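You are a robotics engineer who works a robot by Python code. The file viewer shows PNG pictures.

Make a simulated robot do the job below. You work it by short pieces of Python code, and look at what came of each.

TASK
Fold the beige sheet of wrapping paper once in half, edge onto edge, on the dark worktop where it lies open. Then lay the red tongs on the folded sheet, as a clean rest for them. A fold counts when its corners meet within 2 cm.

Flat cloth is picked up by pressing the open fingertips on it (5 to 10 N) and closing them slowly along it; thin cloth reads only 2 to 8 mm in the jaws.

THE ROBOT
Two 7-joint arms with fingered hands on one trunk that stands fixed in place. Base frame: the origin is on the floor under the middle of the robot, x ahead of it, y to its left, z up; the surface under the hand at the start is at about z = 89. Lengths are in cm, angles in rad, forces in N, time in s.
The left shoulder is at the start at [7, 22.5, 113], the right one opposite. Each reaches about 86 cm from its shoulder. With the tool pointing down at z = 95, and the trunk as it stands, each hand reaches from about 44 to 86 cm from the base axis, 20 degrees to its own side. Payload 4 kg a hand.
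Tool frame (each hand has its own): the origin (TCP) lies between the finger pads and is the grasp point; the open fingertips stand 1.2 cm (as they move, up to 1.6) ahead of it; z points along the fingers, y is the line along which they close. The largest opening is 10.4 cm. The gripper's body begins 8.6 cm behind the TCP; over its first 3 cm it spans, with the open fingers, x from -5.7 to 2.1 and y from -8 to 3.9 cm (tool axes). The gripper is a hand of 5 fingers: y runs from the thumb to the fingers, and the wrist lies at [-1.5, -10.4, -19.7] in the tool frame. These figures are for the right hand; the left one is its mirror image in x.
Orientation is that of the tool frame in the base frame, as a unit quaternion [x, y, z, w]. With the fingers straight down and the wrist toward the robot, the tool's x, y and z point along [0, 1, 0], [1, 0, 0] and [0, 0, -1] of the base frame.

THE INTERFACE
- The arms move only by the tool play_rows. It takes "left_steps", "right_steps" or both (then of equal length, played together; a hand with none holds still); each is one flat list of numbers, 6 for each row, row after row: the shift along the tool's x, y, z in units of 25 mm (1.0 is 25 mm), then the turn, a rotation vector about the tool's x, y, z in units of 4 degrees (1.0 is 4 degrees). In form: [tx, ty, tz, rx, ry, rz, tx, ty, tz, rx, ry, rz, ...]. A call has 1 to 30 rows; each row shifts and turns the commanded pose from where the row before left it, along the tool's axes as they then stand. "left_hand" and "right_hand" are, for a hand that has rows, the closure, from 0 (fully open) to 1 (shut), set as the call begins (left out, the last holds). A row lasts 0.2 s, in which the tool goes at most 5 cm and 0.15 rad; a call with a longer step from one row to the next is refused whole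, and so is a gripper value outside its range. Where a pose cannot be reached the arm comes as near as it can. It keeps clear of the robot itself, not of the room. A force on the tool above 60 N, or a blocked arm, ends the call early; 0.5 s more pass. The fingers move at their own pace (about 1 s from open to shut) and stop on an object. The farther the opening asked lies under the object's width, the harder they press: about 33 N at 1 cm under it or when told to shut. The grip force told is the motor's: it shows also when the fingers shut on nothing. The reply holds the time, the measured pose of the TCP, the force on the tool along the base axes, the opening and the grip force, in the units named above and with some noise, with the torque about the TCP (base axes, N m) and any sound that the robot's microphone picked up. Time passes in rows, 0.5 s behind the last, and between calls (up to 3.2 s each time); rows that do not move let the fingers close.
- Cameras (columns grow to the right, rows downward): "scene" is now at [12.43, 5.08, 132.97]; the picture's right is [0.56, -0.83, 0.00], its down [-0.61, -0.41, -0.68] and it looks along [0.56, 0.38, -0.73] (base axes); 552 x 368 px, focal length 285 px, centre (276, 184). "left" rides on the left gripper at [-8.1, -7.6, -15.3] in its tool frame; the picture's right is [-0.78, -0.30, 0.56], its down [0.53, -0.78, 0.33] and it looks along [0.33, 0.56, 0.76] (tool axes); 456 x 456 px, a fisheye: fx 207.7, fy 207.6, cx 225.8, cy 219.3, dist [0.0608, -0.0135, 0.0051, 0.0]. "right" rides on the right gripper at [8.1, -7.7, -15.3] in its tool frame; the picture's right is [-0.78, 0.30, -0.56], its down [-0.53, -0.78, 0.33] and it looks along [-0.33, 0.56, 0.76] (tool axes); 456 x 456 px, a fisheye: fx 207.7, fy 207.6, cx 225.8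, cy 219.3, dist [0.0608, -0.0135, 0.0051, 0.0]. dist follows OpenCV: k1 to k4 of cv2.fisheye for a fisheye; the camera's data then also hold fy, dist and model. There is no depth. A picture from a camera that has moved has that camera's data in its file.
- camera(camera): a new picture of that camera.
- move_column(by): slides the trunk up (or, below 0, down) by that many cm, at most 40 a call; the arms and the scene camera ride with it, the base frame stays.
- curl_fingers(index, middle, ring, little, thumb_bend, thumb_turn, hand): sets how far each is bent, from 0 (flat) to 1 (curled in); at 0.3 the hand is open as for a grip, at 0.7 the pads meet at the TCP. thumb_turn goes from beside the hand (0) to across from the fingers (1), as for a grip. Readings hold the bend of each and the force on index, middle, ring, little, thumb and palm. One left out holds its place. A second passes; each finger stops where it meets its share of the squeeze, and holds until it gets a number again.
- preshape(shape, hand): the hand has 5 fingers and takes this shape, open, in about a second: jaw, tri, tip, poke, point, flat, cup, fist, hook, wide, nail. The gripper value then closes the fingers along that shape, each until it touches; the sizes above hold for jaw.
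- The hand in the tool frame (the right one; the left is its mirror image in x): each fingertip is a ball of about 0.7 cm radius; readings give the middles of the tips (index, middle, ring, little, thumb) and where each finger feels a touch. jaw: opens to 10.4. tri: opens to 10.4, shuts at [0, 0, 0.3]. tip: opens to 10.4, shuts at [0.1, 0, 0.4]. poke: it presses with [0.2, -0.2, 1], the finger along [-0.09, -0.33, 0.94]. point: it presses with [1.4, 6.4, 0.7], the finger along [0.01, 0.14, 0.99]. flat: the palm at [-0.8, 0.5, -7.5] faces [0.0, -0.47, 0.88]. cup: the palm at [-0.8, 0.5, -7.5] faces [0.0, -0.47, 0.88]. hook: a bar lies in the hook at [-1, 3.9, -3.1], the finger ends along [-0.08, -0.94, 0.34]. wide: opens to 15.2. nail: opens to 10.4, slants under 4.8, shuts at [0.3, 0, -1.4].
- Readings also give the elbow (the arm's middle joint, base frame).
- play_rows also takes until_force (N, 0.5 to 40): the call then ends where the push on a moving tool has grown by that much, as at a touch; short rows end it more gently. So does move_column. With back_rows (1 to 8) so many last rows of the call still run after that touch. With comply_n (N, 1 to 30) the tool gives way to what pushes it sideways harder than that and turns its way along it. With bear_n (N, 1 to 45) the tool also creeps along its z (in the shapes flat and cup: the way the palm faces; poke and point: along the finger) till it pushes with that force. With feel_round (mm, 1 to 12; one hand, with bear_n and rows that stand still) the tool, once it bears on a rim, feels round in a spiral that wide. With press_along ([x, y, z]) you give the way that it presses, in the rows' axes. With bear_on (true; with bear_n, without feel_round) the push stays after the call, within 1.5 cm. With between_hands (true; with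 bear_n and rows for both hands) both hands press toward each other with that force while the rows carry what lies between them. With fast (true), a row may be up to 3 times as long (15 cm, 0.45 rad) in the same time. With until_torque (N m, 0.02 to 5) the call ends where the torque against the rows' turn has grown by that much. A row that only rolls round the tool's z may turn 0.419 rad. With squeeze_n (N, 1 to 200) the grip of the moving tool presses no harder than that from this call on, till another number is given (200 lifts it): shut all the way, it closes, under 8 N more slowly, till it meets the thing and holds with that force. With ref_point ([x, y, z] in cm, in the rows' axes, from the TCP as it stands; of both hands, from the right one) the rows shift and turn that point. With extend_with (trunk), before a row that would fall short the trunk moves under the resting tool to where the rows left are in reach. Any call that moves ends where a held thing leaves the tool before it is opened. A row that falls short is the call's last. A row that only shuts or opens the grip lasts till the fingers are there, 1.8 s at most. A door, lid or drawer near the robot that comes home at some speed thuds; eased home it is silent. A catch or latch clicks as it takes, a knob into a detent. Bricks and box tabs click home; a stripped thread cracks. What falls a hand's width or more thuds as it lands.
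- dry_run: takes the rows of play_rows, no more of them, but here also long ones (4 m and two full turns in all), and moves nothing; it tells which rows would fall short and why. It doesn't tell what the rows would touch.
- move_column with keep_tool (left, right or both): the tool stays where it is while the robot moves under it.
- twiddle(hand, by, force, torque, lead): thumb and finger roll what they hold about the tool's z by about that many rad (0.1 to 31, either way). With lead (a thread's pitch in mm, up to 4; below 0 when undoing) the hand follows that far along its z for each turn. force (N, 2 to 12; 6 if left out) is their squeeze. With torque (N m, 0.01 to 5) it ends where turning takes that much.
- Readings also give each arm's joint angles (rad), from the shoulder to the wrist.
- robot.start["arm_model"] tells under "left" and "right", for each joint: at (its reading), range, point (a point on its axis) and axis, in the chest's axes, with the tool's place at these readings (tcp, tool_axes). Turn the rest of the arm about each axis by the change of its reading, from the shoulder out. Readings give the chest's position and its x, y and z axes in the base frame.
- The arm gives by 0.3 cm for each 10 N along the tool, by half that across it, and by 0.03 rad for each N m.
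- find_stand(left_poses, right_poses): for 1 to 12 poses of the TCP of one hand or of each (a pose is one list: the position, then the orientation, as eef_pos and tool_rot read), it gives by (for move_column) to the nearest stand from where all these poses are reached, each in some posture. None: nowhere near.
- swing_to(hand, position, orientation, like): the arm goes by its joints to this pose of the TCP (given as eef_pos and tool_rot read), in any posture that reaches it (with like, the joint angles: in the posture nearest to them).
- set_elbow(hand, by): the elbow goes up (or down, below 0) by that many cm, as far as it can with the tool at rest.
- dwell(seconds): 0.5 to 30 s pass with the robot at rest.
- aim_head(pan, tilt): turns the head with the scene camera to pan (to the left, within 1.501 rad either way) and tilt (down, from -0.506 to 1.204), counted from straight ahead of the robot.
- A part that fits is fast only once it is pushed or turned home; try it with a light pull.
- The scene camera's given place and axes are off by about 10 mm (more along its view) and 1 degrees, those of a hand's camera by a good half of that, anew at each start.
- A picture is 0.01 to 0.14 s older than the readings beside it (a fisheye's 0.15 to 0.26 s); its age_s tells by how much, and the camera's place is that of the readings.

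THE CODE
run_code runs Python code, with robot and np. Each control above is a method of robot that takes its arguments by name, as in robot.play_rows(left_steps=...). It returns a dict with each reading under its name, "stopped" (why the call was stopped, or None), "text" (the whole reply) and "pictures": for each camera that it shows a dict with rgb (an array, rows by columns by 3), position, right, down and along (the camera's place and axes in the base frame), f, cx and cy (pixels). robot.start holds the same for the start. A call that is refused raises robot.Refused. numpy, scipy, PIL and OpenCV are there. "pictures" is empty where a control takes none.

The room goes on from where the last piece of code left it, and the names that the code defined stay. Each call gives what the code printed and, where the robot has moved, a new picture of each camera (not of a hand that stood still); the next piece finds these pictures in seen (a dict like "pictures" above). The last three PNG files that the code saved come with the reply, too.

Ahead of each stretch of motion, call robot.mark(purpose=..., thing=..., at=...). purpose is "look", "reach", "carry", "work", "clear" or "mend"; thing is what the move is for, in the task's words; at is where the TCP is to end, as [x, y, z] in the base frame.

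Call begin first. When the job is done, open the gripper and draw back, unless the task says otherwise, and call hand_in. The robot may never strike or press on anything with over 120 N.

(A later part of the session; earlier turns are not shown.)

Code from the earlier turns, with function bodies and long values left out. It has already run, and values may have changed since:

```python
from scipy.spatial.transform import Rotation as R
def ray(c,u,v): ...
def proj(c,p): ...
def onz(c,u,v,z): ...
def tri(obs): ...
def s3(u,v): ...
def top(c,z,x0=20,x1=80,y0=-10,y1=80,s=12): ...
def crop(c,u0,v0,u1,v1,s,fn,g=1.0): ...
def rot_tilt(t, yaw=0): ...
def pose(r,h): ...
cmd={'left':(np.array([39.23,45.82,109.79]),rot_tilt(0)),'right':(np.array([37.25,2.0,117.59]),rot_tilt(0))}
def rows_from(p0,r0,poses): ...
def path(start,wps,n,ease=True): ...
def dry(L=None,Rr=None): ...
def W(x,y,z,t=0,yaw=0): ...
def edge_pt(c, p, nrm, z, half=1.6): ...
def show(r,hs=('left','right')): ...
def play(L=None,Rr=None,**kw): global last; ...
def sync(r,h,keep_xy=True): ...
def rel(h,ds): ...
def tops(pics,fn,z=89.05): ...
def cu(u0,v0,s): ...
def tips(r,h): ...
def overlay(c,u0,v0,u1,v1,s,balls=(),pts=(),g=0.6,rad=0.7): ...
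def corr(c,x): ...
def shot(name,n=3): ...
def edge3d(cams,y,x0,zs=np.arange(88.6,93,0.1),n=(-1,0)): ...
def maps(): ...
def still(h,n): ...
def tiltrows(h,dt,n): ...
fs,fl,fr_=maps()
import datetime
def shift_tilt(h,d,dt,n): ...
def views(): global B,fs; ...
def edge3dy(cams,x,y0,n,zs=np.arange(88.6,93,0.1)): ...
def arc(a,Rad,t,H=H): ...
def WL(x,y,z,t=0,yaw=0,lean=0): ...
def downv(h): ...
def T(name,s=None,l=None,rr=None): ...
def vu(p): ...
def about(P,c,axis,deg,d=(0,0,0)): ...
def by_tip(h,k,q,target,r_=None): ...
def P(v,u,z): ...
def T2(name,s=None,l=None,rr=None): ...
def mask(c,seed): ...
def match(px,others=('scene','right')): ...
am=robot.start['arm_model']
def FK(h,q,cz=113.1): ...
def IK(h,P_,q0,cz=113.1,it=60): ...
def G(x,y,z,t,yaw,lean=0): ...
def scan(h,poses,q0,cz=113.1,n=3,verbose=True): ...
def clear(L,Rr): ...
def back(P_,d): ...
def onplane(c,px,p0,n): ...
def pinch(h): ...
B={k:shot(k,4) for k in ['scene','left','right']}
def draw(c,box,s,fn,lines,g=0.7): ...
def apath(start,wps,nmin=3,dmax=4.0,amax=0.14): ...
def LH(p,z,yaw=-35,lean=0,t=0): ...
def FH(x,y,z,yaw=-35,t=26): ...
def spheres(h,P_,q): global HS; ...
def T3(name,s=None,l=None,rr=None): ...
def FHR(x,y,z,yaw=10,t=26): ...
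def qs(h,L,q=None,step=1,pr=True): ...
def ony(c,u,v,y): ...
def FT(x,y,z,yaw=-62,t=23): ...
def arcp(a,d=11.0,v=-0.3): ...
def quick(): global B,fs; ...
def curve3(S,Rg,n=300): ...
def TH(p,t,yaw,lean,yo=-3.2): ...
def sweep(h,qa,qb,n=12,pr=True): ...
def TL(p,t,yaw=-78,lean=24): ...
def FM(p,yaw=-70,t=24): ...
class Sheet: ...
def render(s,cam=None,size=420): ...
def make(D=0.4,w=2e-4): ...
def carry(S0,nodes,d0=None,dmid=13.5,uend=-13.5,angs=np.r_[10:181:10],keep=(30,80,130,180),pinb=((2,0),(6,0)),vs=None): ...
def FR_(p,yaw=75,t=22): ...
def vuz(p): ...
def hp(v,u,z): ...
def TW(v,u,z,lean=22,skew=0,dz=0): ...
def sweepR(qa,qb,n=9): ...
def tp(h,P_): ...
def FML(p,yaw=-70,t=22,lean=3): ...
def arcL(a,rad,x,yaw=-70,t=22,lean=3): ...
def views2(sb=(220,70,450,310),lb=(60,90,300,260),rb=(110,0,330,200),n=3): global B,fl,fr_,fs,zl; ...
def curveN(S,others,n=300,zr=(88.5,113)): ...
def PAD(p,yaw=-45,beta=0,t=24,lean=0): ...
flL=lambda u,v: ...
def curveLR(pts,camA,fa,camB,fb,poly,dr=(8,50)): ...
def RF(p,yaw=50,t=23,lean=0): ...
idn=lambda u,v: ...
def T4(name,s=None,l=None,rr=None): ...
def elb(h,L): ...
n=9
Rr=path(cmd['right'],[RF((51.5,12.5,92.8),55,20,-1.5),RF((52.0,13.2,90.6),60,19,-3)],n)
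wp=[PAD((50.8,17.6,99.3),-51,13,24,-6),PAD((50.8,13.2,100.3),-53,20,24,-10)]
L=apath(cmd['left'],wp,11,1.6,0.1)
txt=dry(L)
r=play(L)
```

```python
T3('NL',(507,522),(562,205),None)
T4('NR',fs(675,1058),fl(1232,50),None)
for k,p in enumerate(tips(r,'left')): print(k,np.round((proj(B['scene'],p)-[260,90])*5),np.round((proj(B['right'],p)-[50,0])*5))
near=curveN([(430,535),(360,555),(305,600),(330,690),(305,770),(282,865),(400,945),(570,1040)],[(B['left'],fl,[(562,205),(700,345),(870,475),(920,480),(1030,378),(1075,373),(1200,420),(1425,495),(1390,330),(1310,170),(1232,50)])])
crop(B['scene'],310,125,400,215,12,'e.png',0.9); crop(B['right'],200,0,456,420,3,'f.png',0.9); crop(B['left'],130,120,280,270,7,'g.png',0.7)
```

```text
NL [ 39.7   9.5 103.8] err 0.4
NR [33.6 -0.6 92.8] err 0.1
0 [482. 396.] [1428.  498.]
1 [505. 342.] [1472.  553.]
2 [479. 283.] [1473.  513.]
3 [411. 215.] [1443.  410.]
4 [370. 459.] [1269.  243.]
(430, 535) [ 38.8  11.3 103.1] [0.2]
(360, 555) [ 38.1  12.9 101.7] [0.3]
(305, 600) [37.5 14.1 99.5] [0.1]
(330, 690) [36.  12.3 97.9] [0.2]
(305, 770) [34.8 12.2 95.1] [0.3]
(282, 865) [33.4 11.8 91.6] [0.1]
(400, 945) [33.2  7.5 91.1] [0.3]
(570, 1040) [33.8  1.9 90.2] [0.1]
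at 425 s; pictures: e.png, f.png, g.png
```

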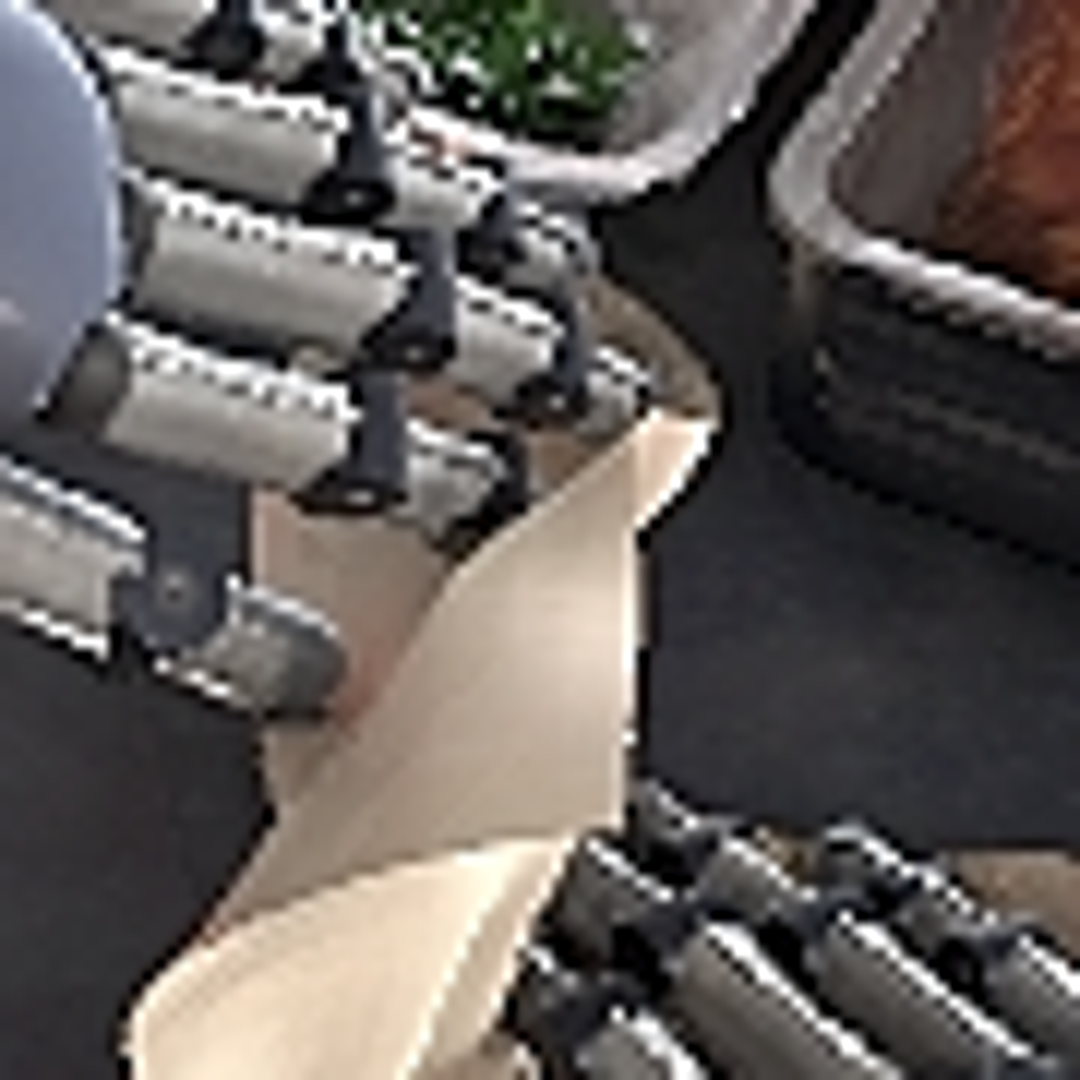

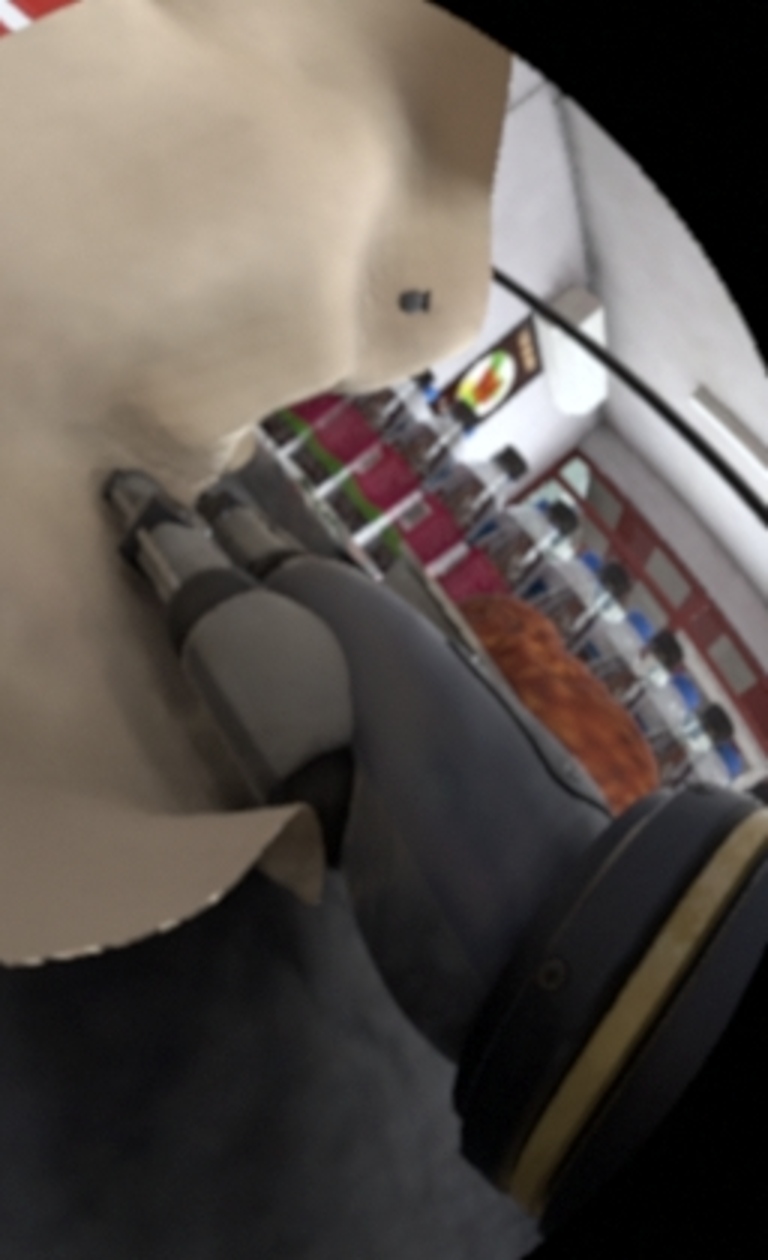

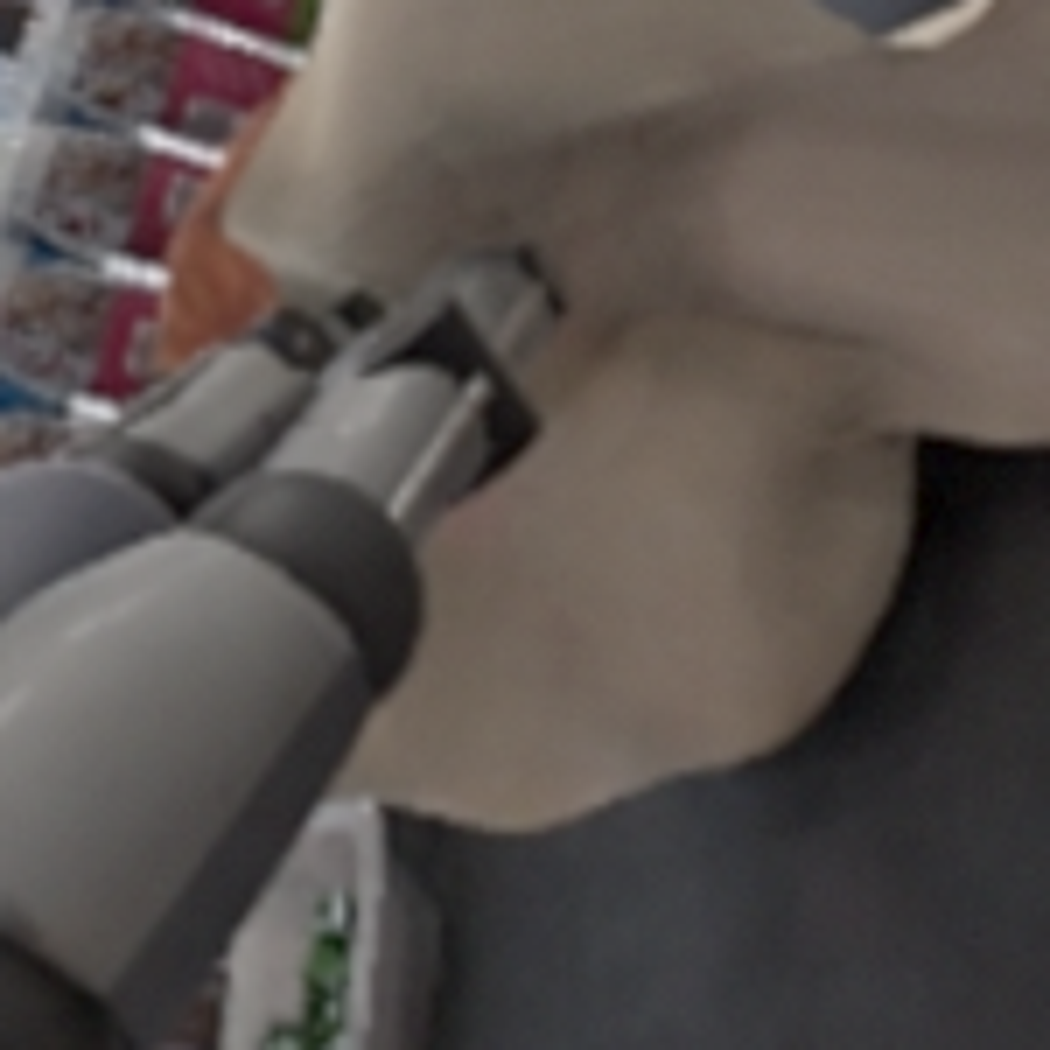

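```python
for s in [(1425,495),(1280,590),(1130,685),(1010,765),(905,760),(895,870),(800,990),(720,1010),(620,1045),(510,1015)]:
    print(s,np.round(onz(B['left'],*fl(*s),89.4),1),np.round(onz(B['left'],*fl(*s),92),1))
e=cu(310,125,12)
for s in [(720,410),(690,345),(610,280),(650,415),(635,530),(255,490),(280,810)]:
    print(s,[np.round(onz(B['scene'],*e(*s),z),1).tolist() for z in (92,96,100)])
for s in [(1560,540),(1430,620),(1330,650),(1230,675),(1180,710),(1160,770),(1590,150)]:
    d=ray(B['right'],*fr_(*s)); c=B['right']['position']
    print(s,[np.round(c+d*(x-c[0])/d[0],1).tolist() for x in (46,50,54)])
print(B['right']['position'],B['left']['position'])
```

```text
(1425, 495) [33.9 10.2 89.4] [33.2 12.1 92. ]
(1280, 590) [37.2 10.9 89.4] [36.1 12.8 92. ]
(1130, 685) [41.1 11.7 89.4] [39.3 13.4 92. ]
(1010, 765) [44.6 12.6 89.4] [42.3 14.1 92. ]
(905, 760) [48.3 11.3 89.4] [45.4 13.  92. ]
(895, 870) [48.5 14.3 89.4] [45.6 15.6 92. ]
(800, 990) [52.3 17.  89.4] [48.8 17.9 92. ]
(720, 1010) [56.4 17.1 89.4] [52.3 18.  92. ]
(620, 1045) [63.  17.7 89.4] [57.8 18.5 92. ]
(510, 1015) [74.5 15.4 89.4] [67.6 16.5 92. ]
(720, 410) [[61.5, 13.6, 92.0], [56.8, 12.8, 96.0], [52.0, 12.0, 100.0]]
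(690, 345) [[63.0, 14.8, 92.0], [58.1, 13.8, 96.0], [53.2, 12.9, 100.0]]
(610, 280) [[63.9, 16.7, 92.0], [58.9, 15.6, 96.0], [53.9, 14.5, 100.0]]
(650, 415) [[60.7, 14.6, 92.0], [56.0, 13.7, 96.0], [51.3, 12.8, 100.0]]
(635, 530) [[57.7, 13.7, 92.0], [53.3, 12.9, 96.0], [48.9, 12.1, 100.0]]
(255, 490) [[55.0, 19.8, 92.0], [50.8, 18.4, 96.0], [46.7, 17.0, 100.0]]
(280, 810) [[48.3, 16.1, 92.0], [44.8, 15.0, 96.0], [41.3, 14.0, 100.0]]
(1560, 540) [[46.0, 8.8, 100.0], [50.0, 11.6, 101.6], [54.0, 14.4, 103.2]]
(1430, 620) [[46.0, 9.2, 97.8], [50.0, 12.1, 98.6], [54.0, 15.0, 99.5]]
(1330, 650) [[46.0, 10.0, 96.3], [50.0, 13.1, 96.8], [54.0, 16.3, 97.3]]
(1230, 675) [[46.0, 11.0, 94.9], [50.0, 14.4, 94.9], [54.0, 17.8, 95.0]]
(1180, 710) [[46.0, 11.1, 93.9], [50.0, 14.6, 93.6], [54.0, 18.0, 93.4]]
(1160, 770) [[46.0, 10.4, 93.0], [50.0, 13.7, 92.5], [54.0, 17.0, 92.0]]
(1590, 150) [[46.0, 14.8, 107.2], [50.0, 19.4, 110.9], [54.0, 24.0, 114.6]]
[32.53 -0.6  94.77] [ 29.53  22.84 106.37]
at 425 s; pictures: none, as the robot has not moved
```

```python
wp=[PAD((50.2,11.0,99.2),-55,23,24,-8),PAD((49.4,8.8,97.3),-58,26,24,-4)]
L=apath(cmd['left'],wp,9,1.2,0.08)
txt=dry(L); print(len(L),txt); clear(L,None); qs('left',L,step=8)
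assert 'short' not in txt
robot.mark(purpose='work',thing='beige sheet of wrapping paper',at=[float(x) for x in L[-1][0]])
r=play(L); show(r); print(np.round(tips(r,'left'),1),np.round(tips(r,'right'),1))
views2(sb=(280,110,470,330),rb=(50,0,400,330),lb=(80,30,400,280),n=1)
```

```text
9 every row is in reach
left fingertips at the last pose, as now bent (base frame): [[46.7, 8.7, 97.1], [49.1, 8.9, 97.3], [50.4, 10.5, 98.3], [51.0, 13.4, 100.2], [41.7, 10.7, 98.3]]
gap between the arms: [8.0, 7.5, 6.8, 6.1, 5.4, 4.7, 4.0, 3.5, 3.2] 
lowest non-tip part: 87.1
   [ 1.25  1.36 -1.21  2.36  1.23 -0.88 -0.07] 0.0 0.15
   [ 1.27  1.2  -1.24  2.35  1.22 -1.02  0.01] 0.0 0.16
   [ 1.27  1.2  -1.24  2.35  1.22 -1.02  0.01] 0.0 0.16
t 426.9 stopped None
left pos [43.86 18.04 94.9 ] cmd [44.09 17.95 94.89] roterr deg [ 0.01 -0.12 -0.19] F [-0.1, 0.7, 1.7] M [-0.14, -0.06, 0.02] w 0.0 gf 0.0
   ff [0.0, 0.0, 0.1, 0.0, 0.0, 0.0] tips [[-1.21, 9.62, -2.5], [1.04, 10.76, -2.06], [3.27, 9.85, -2.42], [5.43, 7.51, -3.71], [-4.17, 5.56, -4.63]] elbow [20.09, 52.78, 111.2]
right pos [46.6   5.73 83.7 ] cmd [46.63  5.66 83.83] roterr deg [ 2.45 -1.48 -0.32] F [0.0, -1.0, 14.6] M [1.2, -0.43, 0.02] w 0.0 gf 0.1
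   ff [1.4, 0.9, 0.0, 0.0, 0.1, 0.1] tips [[1.17, 9.66, -2.53], [-1.08, 10.69, -2.0], [-3.26, 9.68, -2.42], [-5.51, 7.57, -3.54], [4.17, 5.71, -4.65]] elbow [28.76, -38.57, 95.01]
[[ 46.6   8.7  97.1]
 [ 49.1   8.7  97.4]
 [ 50.5  10.4  98.4]
 [ 50.9  13.3 100.2]
 [ 41.6  10.7  98.2]] [[49.4 13.4 89.6]
 [51.9 13.2 89.6]
 [53.2 11.2 89.7]
 [54.   8.  90.1]
 [44.5 11.1 89.9]]
at 427 s; pictures: scene, right, left, a.png, b.png, c.png
```

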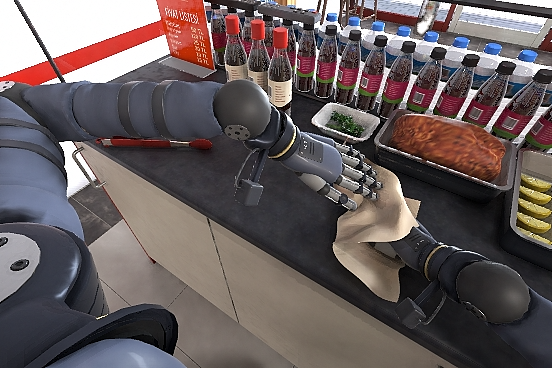

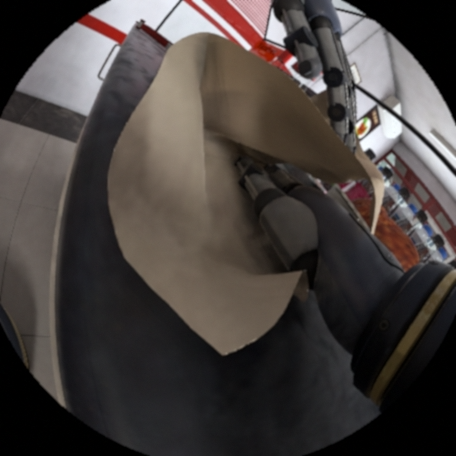

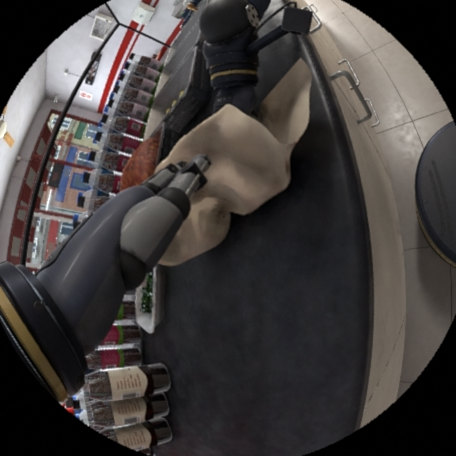

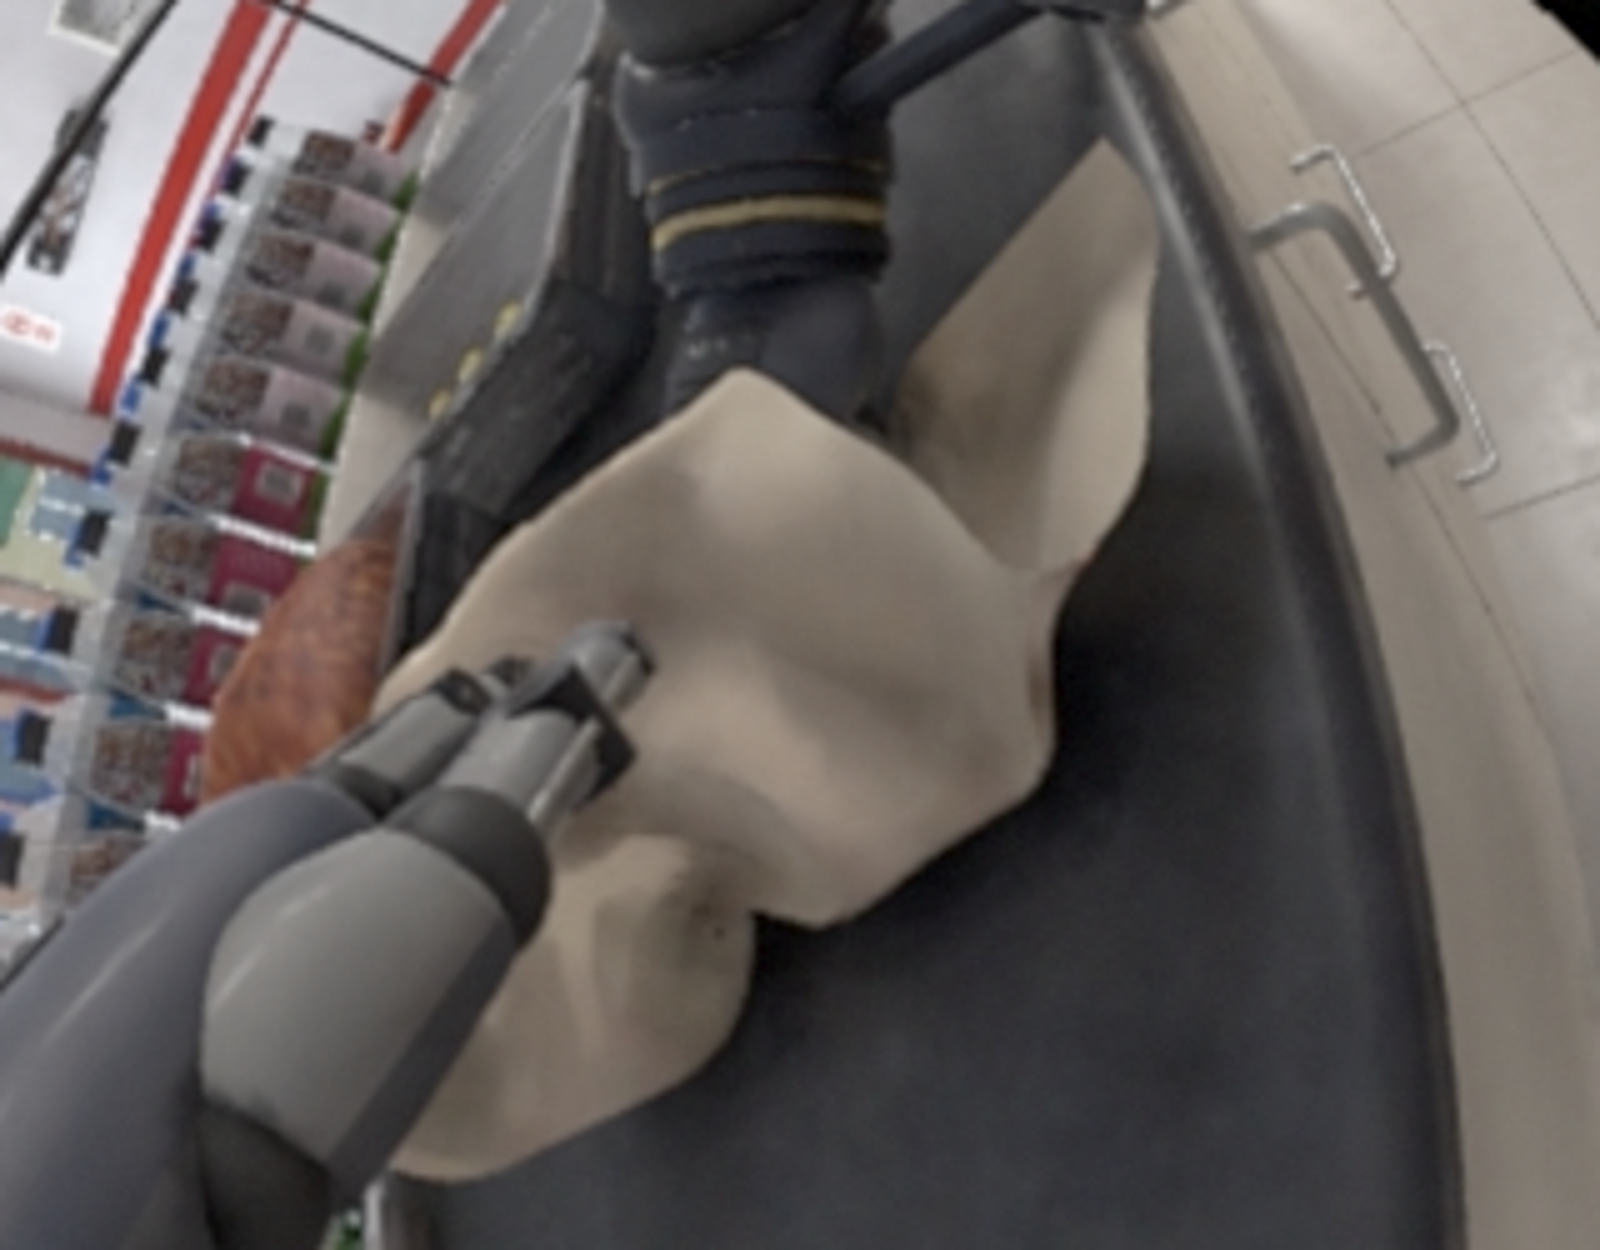

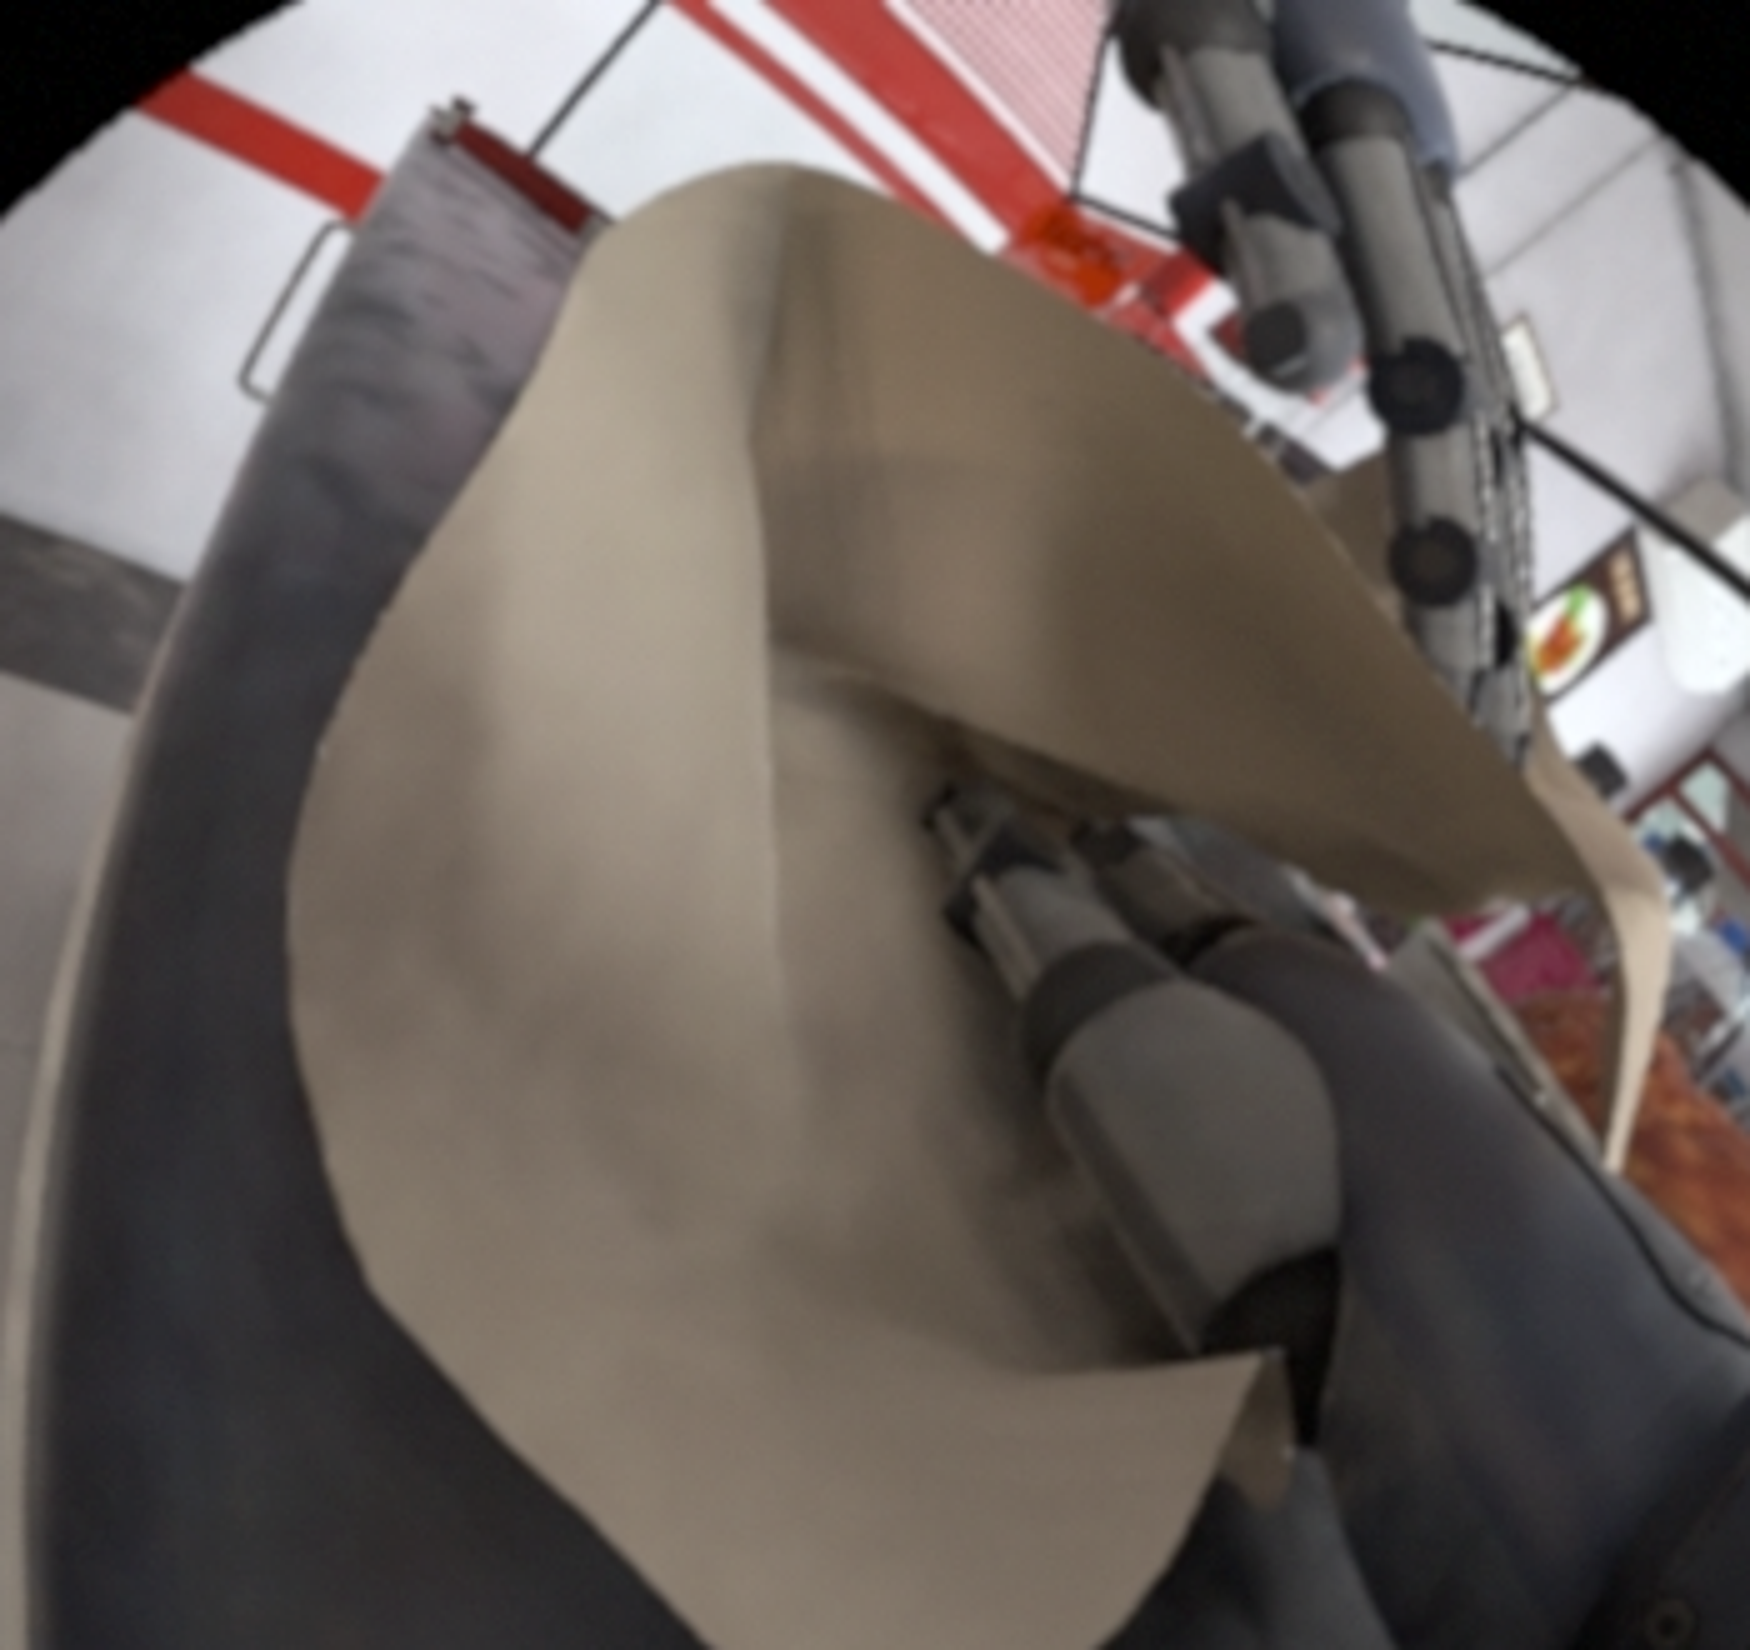

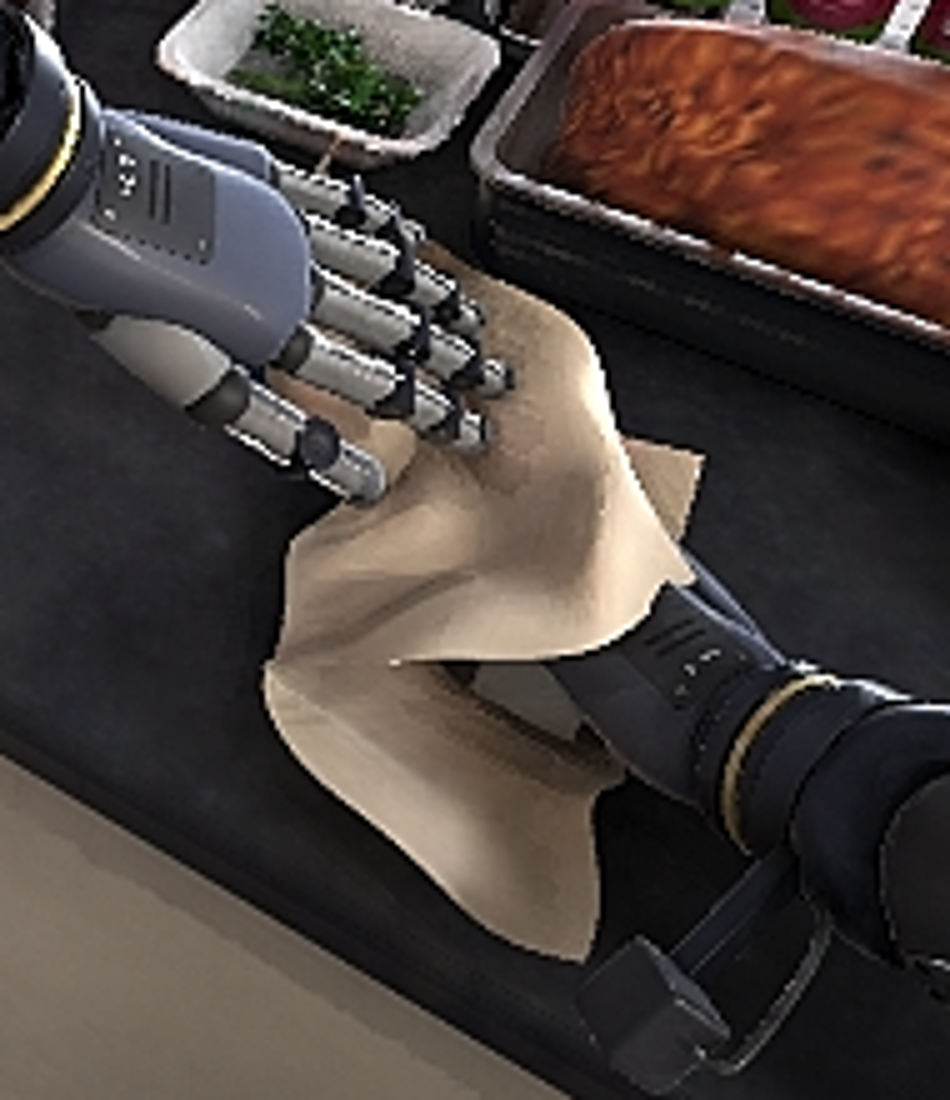

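```python
p=T3('NL',(695,580),None,(1612,1180)); print(np.round((proj(B['left'],p)-[80,30])*5))
T3('NR',(586,961),(1105,135),None)
print('FR',np.round(onz(B['scene'],*fs(705,458),89.3),1))
near=curveN([(665,585),(600,645),(500,660),(400,662),(275,660),(275,730),(360,820),(480,930)],[(B['right'],fr_,[(1612,1180),(1622,950),(1590,870),(1400,620),(1200,390),(1000,255),(800,165),(700,175),(600,235),(520,400),(400,590),(320,750),(290,900),(310,1100),(370,1290),(700,1645)]),(B['left'],fl,[(740,365),(900,455),(1000,560),(1070,575),(1140,480),(1158,230),(1105,135)])])
for s in [(1050,760),(950,850),(830,925),(755,910),(745,990),(690,1080),(470,1178),(390,1170)]:
    print(s,np.round(onz(B['left'],*fl(*s),89.4),1),np.round(onz(B['left'],*fl(*s),92),1))
for s in [(425,242),(500,282),(570,320),(610,400),(640,490),(290,545),(270,380)]:
    print(s,[np.round(onz(B['scene'],*fs(*s),z),1).tolist() for z in (92,95,98)])
for s in [(1385,455),(1310,490),(1540,710),(1600,810),(1665,900),(1430,912),(1270,865),(1170,825)]:
    d=ray(B['right'],*fr_(*s)); c=B['right']['position']
    print(s,[np.round(c+d*(x-c[0])/d[0],1).tolist() for x in (46,50,54)])
```

```text
NL [46.5  0.8 95. ] err 6.0
[635. 442.]
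NR [33.6 -0.8 93. ] err 0.2
FR [58.2  0.9 89.3]
(665, 585) [45.9  1.1 95.1] [ 4.1 23.4]
(600, 645) [41.8  2.2 96. ] [1.  2.7]
(500, 660) [39.5  4.6 96.1] [1.5 3.4]
(400, 662) [37.7  7.1 96.1] [0.8 2. ]
(275, 660) [35.9 10.4 95.7] [1.  0.1]
(275, 730) [34.6  9.5 94.3] [0.4 1.6]
(360, 820) [34.   6.2 93. ] [0.2 3.2]
(480, 930) [33.6  1.9 91.5] [3.5 4.1]
(1050, 760) [39.4 10.3 89.4] [37.8 11.7 92. ]
(950, 850) [42.1 11.6 89.4] [40.1 12.7 92. ]
(830, 925) [45.7 12.5 89.4] [43.1 13.5 92. ]
(755, 910) [48.4 11.5 89.4] [45.4 12.7 92. ]
(745, 990) [48.8 13.6 89.4] [45.7 14.4 92. ]
(690, 1080) [51.  15.7 89.4] [47.6 16.2 92. ]
(470, 1178) [64.  18.2 89.4] [58.6 18.3 92. ]
(390, 1170) [72.  17.9 89.4] [65.3 18.1 92. ]
(425, 242) [[61.1, 14.6, 92.0], [57.6, 13.9, 95.0], [54.0, 13.2, 98.0]]
(500, 282) [[60.5, 11.0, 92.0], [57.0, 10.5, 95.0], [53.5, 10.1, 98.0]]
(570, 320) [[59.8, 7.8, 92.0], [56.4, 7.6, 95.0], [52.9, 7.4, 98.0]]
(610, 400) [[56.3, 5.0, 92.0], [53.1, 5.0, 95.0], [49.9, 5.0, 98.0]]
(640, 490) [[52.4, 2.7, 92.0], [49.5, 2.9, 95.0], [46.6, 3.0, 98.0]]
(290, 545) [[43.0, 12.5, 92.0], [40.7, 12.0, 95.0], [38.5, 11.5, 98.0]]
(270, 380) [[49.9, 16.7, 92.0], [47.2, 15.8, 95.0], [44.4, 15.0, 98.0]]
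(1385, 455) [[46.0, 12.3, 99.5], [50.0, 16.2, 100.9], [54.0, 20.0, 102.3]]
(1310, 490) [[46.0, 12.8, 98.2], [50.0, 16.8, 99.2], [54.0, 20.8, 100.2]]
(1540, 710) [[46.0, 6.9, 98.0], [50.0, 9.1, 98.9], [54.0, 11.3, 99.9]]
(1600, 810) [[46.0, 5.2, 97.6], [50.0, 6.9, 98.5], [54.0, 8.6, 99.3]]
(1665, 900) [[46.0, 3.7, 97.5], [50.0, 4.9, 98.3], [54.0, 6.2, 99.1]]
(1430, 912) [[46.0, 5.5, 95.0], [50.0, 7.3, 95.0], [54.0, 9.1, 95.1]]
(1270, 865) [[46.0, 7.7, 93.5], [50.0, 10.1, 93.2], [54.0, 12.6, 92.8]]
(1170, 825) [[46.0, 9.4, 92.7], [50.0, 12.4, 92.0], [54.0, 15.4, 91.4]]
at 427 s; pictures: none, as the robot has not moved
```

```python
print(am['left']['range']); print(am['right']['range']); print(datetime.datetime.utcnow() if hasattr(datetime,'datetime') else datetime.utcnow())
def JP(p,theta,psi=20):
    """left jaw pose: sheet tangent at the pinch theta (deg, 0=flat to the left, 90=upright), approach skewed by psi toward +x"""
    th=np.radians(theta); ps=np.radians(psi)
    e=np.array([0,np.cos(th),np.sin(th)])      # toward the free edge
    y=np.array([0,-np.sin(th),np.cos(th)])     # thumb->fingers = top face normal
    z=-e*np.cos(ps)+np.array([1,0,0])*np.sin(ps); x=np.cross(y,z)
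    return (np.array(p,float),R.from_matrix(np.c_[x,y,z]))
for cz in (113,120,126):
  for psi in (10,25,40):
    wp=[JP((49,27,97),50,psi),JP((49,20,102),80,psi),JP((49,12,102),110,psi),JP((49,7,98),130,psi),JP((49,6,91),135,psi),JP((49,6,91),150,psi)]
    q_=r['left_joint angles']; cur_=cmd['left']; out=[]
    for w_ in wp:
        for P_ in path(cur_,[w_],5,ease=False): q_,e_,m_,pts_=IK('left',P_,q_,cz,it=15)
        cur_=w_; out.append((round(float(e_),1),round(float(m_.min()),2),int(m_.argmin())+1))
    print(cz,psi,out,np.round(q_,2),np.round(pts_[3]))
```

```text
[[-1.15192, 2.96706], [-0.40143, 2.56563], [-2.56563, 2.56563], [0.03491, 2.51327], [-2.86234, 2.86234], [-2.00713, 2.00713], [-3.00197, 3.00197]]
[[-1.15192, 2.96706], [-0.40143, 2.56563], [-2.56563, 2.56563], [0.03491, 2.51327], [-2.86234, 2.86234], [-2.00713, 2.00713], [-3.00197, 3.00197]]
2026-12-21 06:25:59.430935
113 10 [(0.0, 0.22, 5), (0.0, 0.68, 4), (0.0, 0.4, 6), (0.0, 0.34, 6), (0.0, 0.39, 6), (0.0, 0.34, 6)] [ 1.73  0.08 -1.87  1.52  1.55 -1.66 -0.3 ] [ 40.  23. 118.]
113 25 [(0.0, 0.06, 5), (0.0, 0.48, 4), (0.0, 0.43, 6), (0.0, 0.34, 6), (0.0, 0.38, 6), (0.0, 0.34, 6)] [ 1.7   0.14 -1.83  1.73  1.32 -1.66 -0.32] [ 40.  25. 117.]
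113 40 [(12.6, 0.0, 5), (0.0, 0.31, 4), (0.0, 0.29, 4), (0.0, 0.34, 6), (0.0, 0.36, 6), (0.0, 0.34, 6)] [ 1.66  0.21 -1.81  1.93  1.07 -1.66 -0.37] [ 40.  27. 115.]
120 10 [(0.0, 0.26, 5), (0.0, 0.66, 4), (0.0, 0.49, 6), (0.0, 0.34, 6), (0.0, 0.39, 6), (0.0, 0.34, 6)] [ 1.53  0.08 -1.83  1.47  1.35 -1.67 -0.29] [ 40.  23. 118.]
120 25 [(0.0, 0.25, 5), (0.0, 0.47, 4), (0.0, 0.43, 4), (0.0, 0.34, 6), (0.0, 0.38, 6), (0.0, 0.34, 6)] [ 1.5   0.14 -1.82  1.68  1.12 -1.67 -0.32] [ 40.  25. 117.]
120 40 [(0.0, 0.34, 5), (0.0, 0.31, 4), (0.0, 0.26, 4), (0.0, 0.33, 6), (0.0, 0.38, 6), (0.0, 0.33, 6)] [ 1.44  0.21 -1.82  1.87  0.86 -1.67 -0.38] [ 39.  27. 115.]
126 10 [(0.0, 0.3, 5), (0.0, 0.68, 4), (0.0, 0.57, 6), (0.0, 0.36, 6), (0.0, 0.42, 6), (0.0, 0.34, 6)] [ 1.34  0.08 -1.78  1.39  1.17 -1.67 -0.32] [ 39.  23. 118.]
126 25 [(0.0, 0.32, 5), (0.0, 0.49, 4), (0.0, 0.43, 4), (0.0, 0.34, 6), (0.0, 0.4, 6), (0.0, 0.33, 6)] [ 1.3   0.14 -1.78  1.6   0.93 -1.67 -0.36] [ 39.  25. 117.]
126 40 [(0.0, 0.35, 5), (0.0, 0.35, 4), (0.0, 0.27, 4), (0.0, 0.34, 6), (0.0, 0.4, 6), (0.0, 0.31, 6)] [ 1.18  0.22 -1.73  1.78  0.61 -1.7  -0.49] [ 37.  28. 113.]
at 427 s; pictures: none, as the robot has not moved
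```

```python
wp=[PAD((50.2,11.2,99.4),-55,23,24,-8),PAD((50.8,15.0,100.5),-53,18,24,-8),PAD((50.8,20.5,99.2),-53,12,24,-3),PAD((50.5,24.8,95.2),-55,6,24,0),PAD((50.0,27.8,92.0),-57,4,23,0),PAD((48.5,32.5,92.0),-60,4,22,0),PAD((46.0,35.0,96.0),-64,6,20,0)]
L=apath(cmd['left'],wp,24,2.2,0.08)
txt=dry(L); print(len(L),txt); clear(L,None)
assert 'short' not in txt
robot.mark(purpose='mend',thing='beige sheet of wrapping paper',at=[float(x) for x in L[-1][0]])
r=play(L); show(r); print(np.round(tips(r,'left'),1),np.round(tips(r,'right'),1))
views2(sb=(230,100,470,330),rb=(50,0,400,400),lb=(80,30,400,280),n=1)
```

```text
24 every row is in reach
left fingertips at the last pose, as now bent (base frame): [[43.4, 35.2, 96.0], [46.0, 35.2, 95.9], [47.5, 36.9, 96.2], [48.4, 40.2, 96.9], [38.8, 38.0, 97.0]]
gap between the arms: [3.9, 4.8, 5.8, 6.8, 8.0, 8.9, 9.4, 9.6, 9.9, 10.1, 10.3, 10.4, 10.8, 11.3, 12.2, 13.7, 15.5, 17.2, 18.3, 19.2, 20.1, 20.8, 21.3, 21.7] 
lowest non-tip part: 87.1
t 432.3 stopped None
left pos [40.83 43.46 91.17] cmd [40.94 43.54 91.25] roterr deg [-0.06  0.24 -0.41] F [0.3, -0.2, 0.4] M [0.0, 0.0, 0.0] w 0.0 gf 0.0
   ff [0.1, 0.0, 0.0, 0.0, 0.1, 0.0] tips [[-1.21, 9.62, -2.5], [1.08, 10.59, -1.94], [3.27, 9.85, -2.42], [5.43, 7.51, -3.71], [-4.17, 5.56, -4.63]] elbow [5.16, 55.65, 115.7]
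right pos [46.57  5.78 83.8 ] cmd [46.63  5.66 83.83] roterr deg [ 2.33 -1.37 -0.07] F [-0.3, -0.1, 16.4] M [1.09, -0.41, -0.02] w 9.63 gf 0.0
   ff [1.1, 1.1, 0.1, 0.1, 0.1, 0.1] tips [[1.1, 9.6, -2.36], [-1.02, 10.58, -1.93], [-3.26, 9.68, -2.42], [-5.51, 7.57, -3.54], [3.68, 5.76, -4.71]] elbow [28.67, -38.8, 94.87]
[[43.3 35.  96. ]
 [45.8 35.  95.7]
 [47.4 36.7 96.1]
 [48.2 40.  96.9]
 [38.7 37.8 96.9]] [[49.4 13.4 89.5]
 [51.8 13.3 89.6]
 [53.2 11.3 89.8]
 [53.9  8.1 90.2]
 [44.9 10.9 90.1]]
at 432 s; pictures: scene, right, left, a.png, b.png, c.png
```

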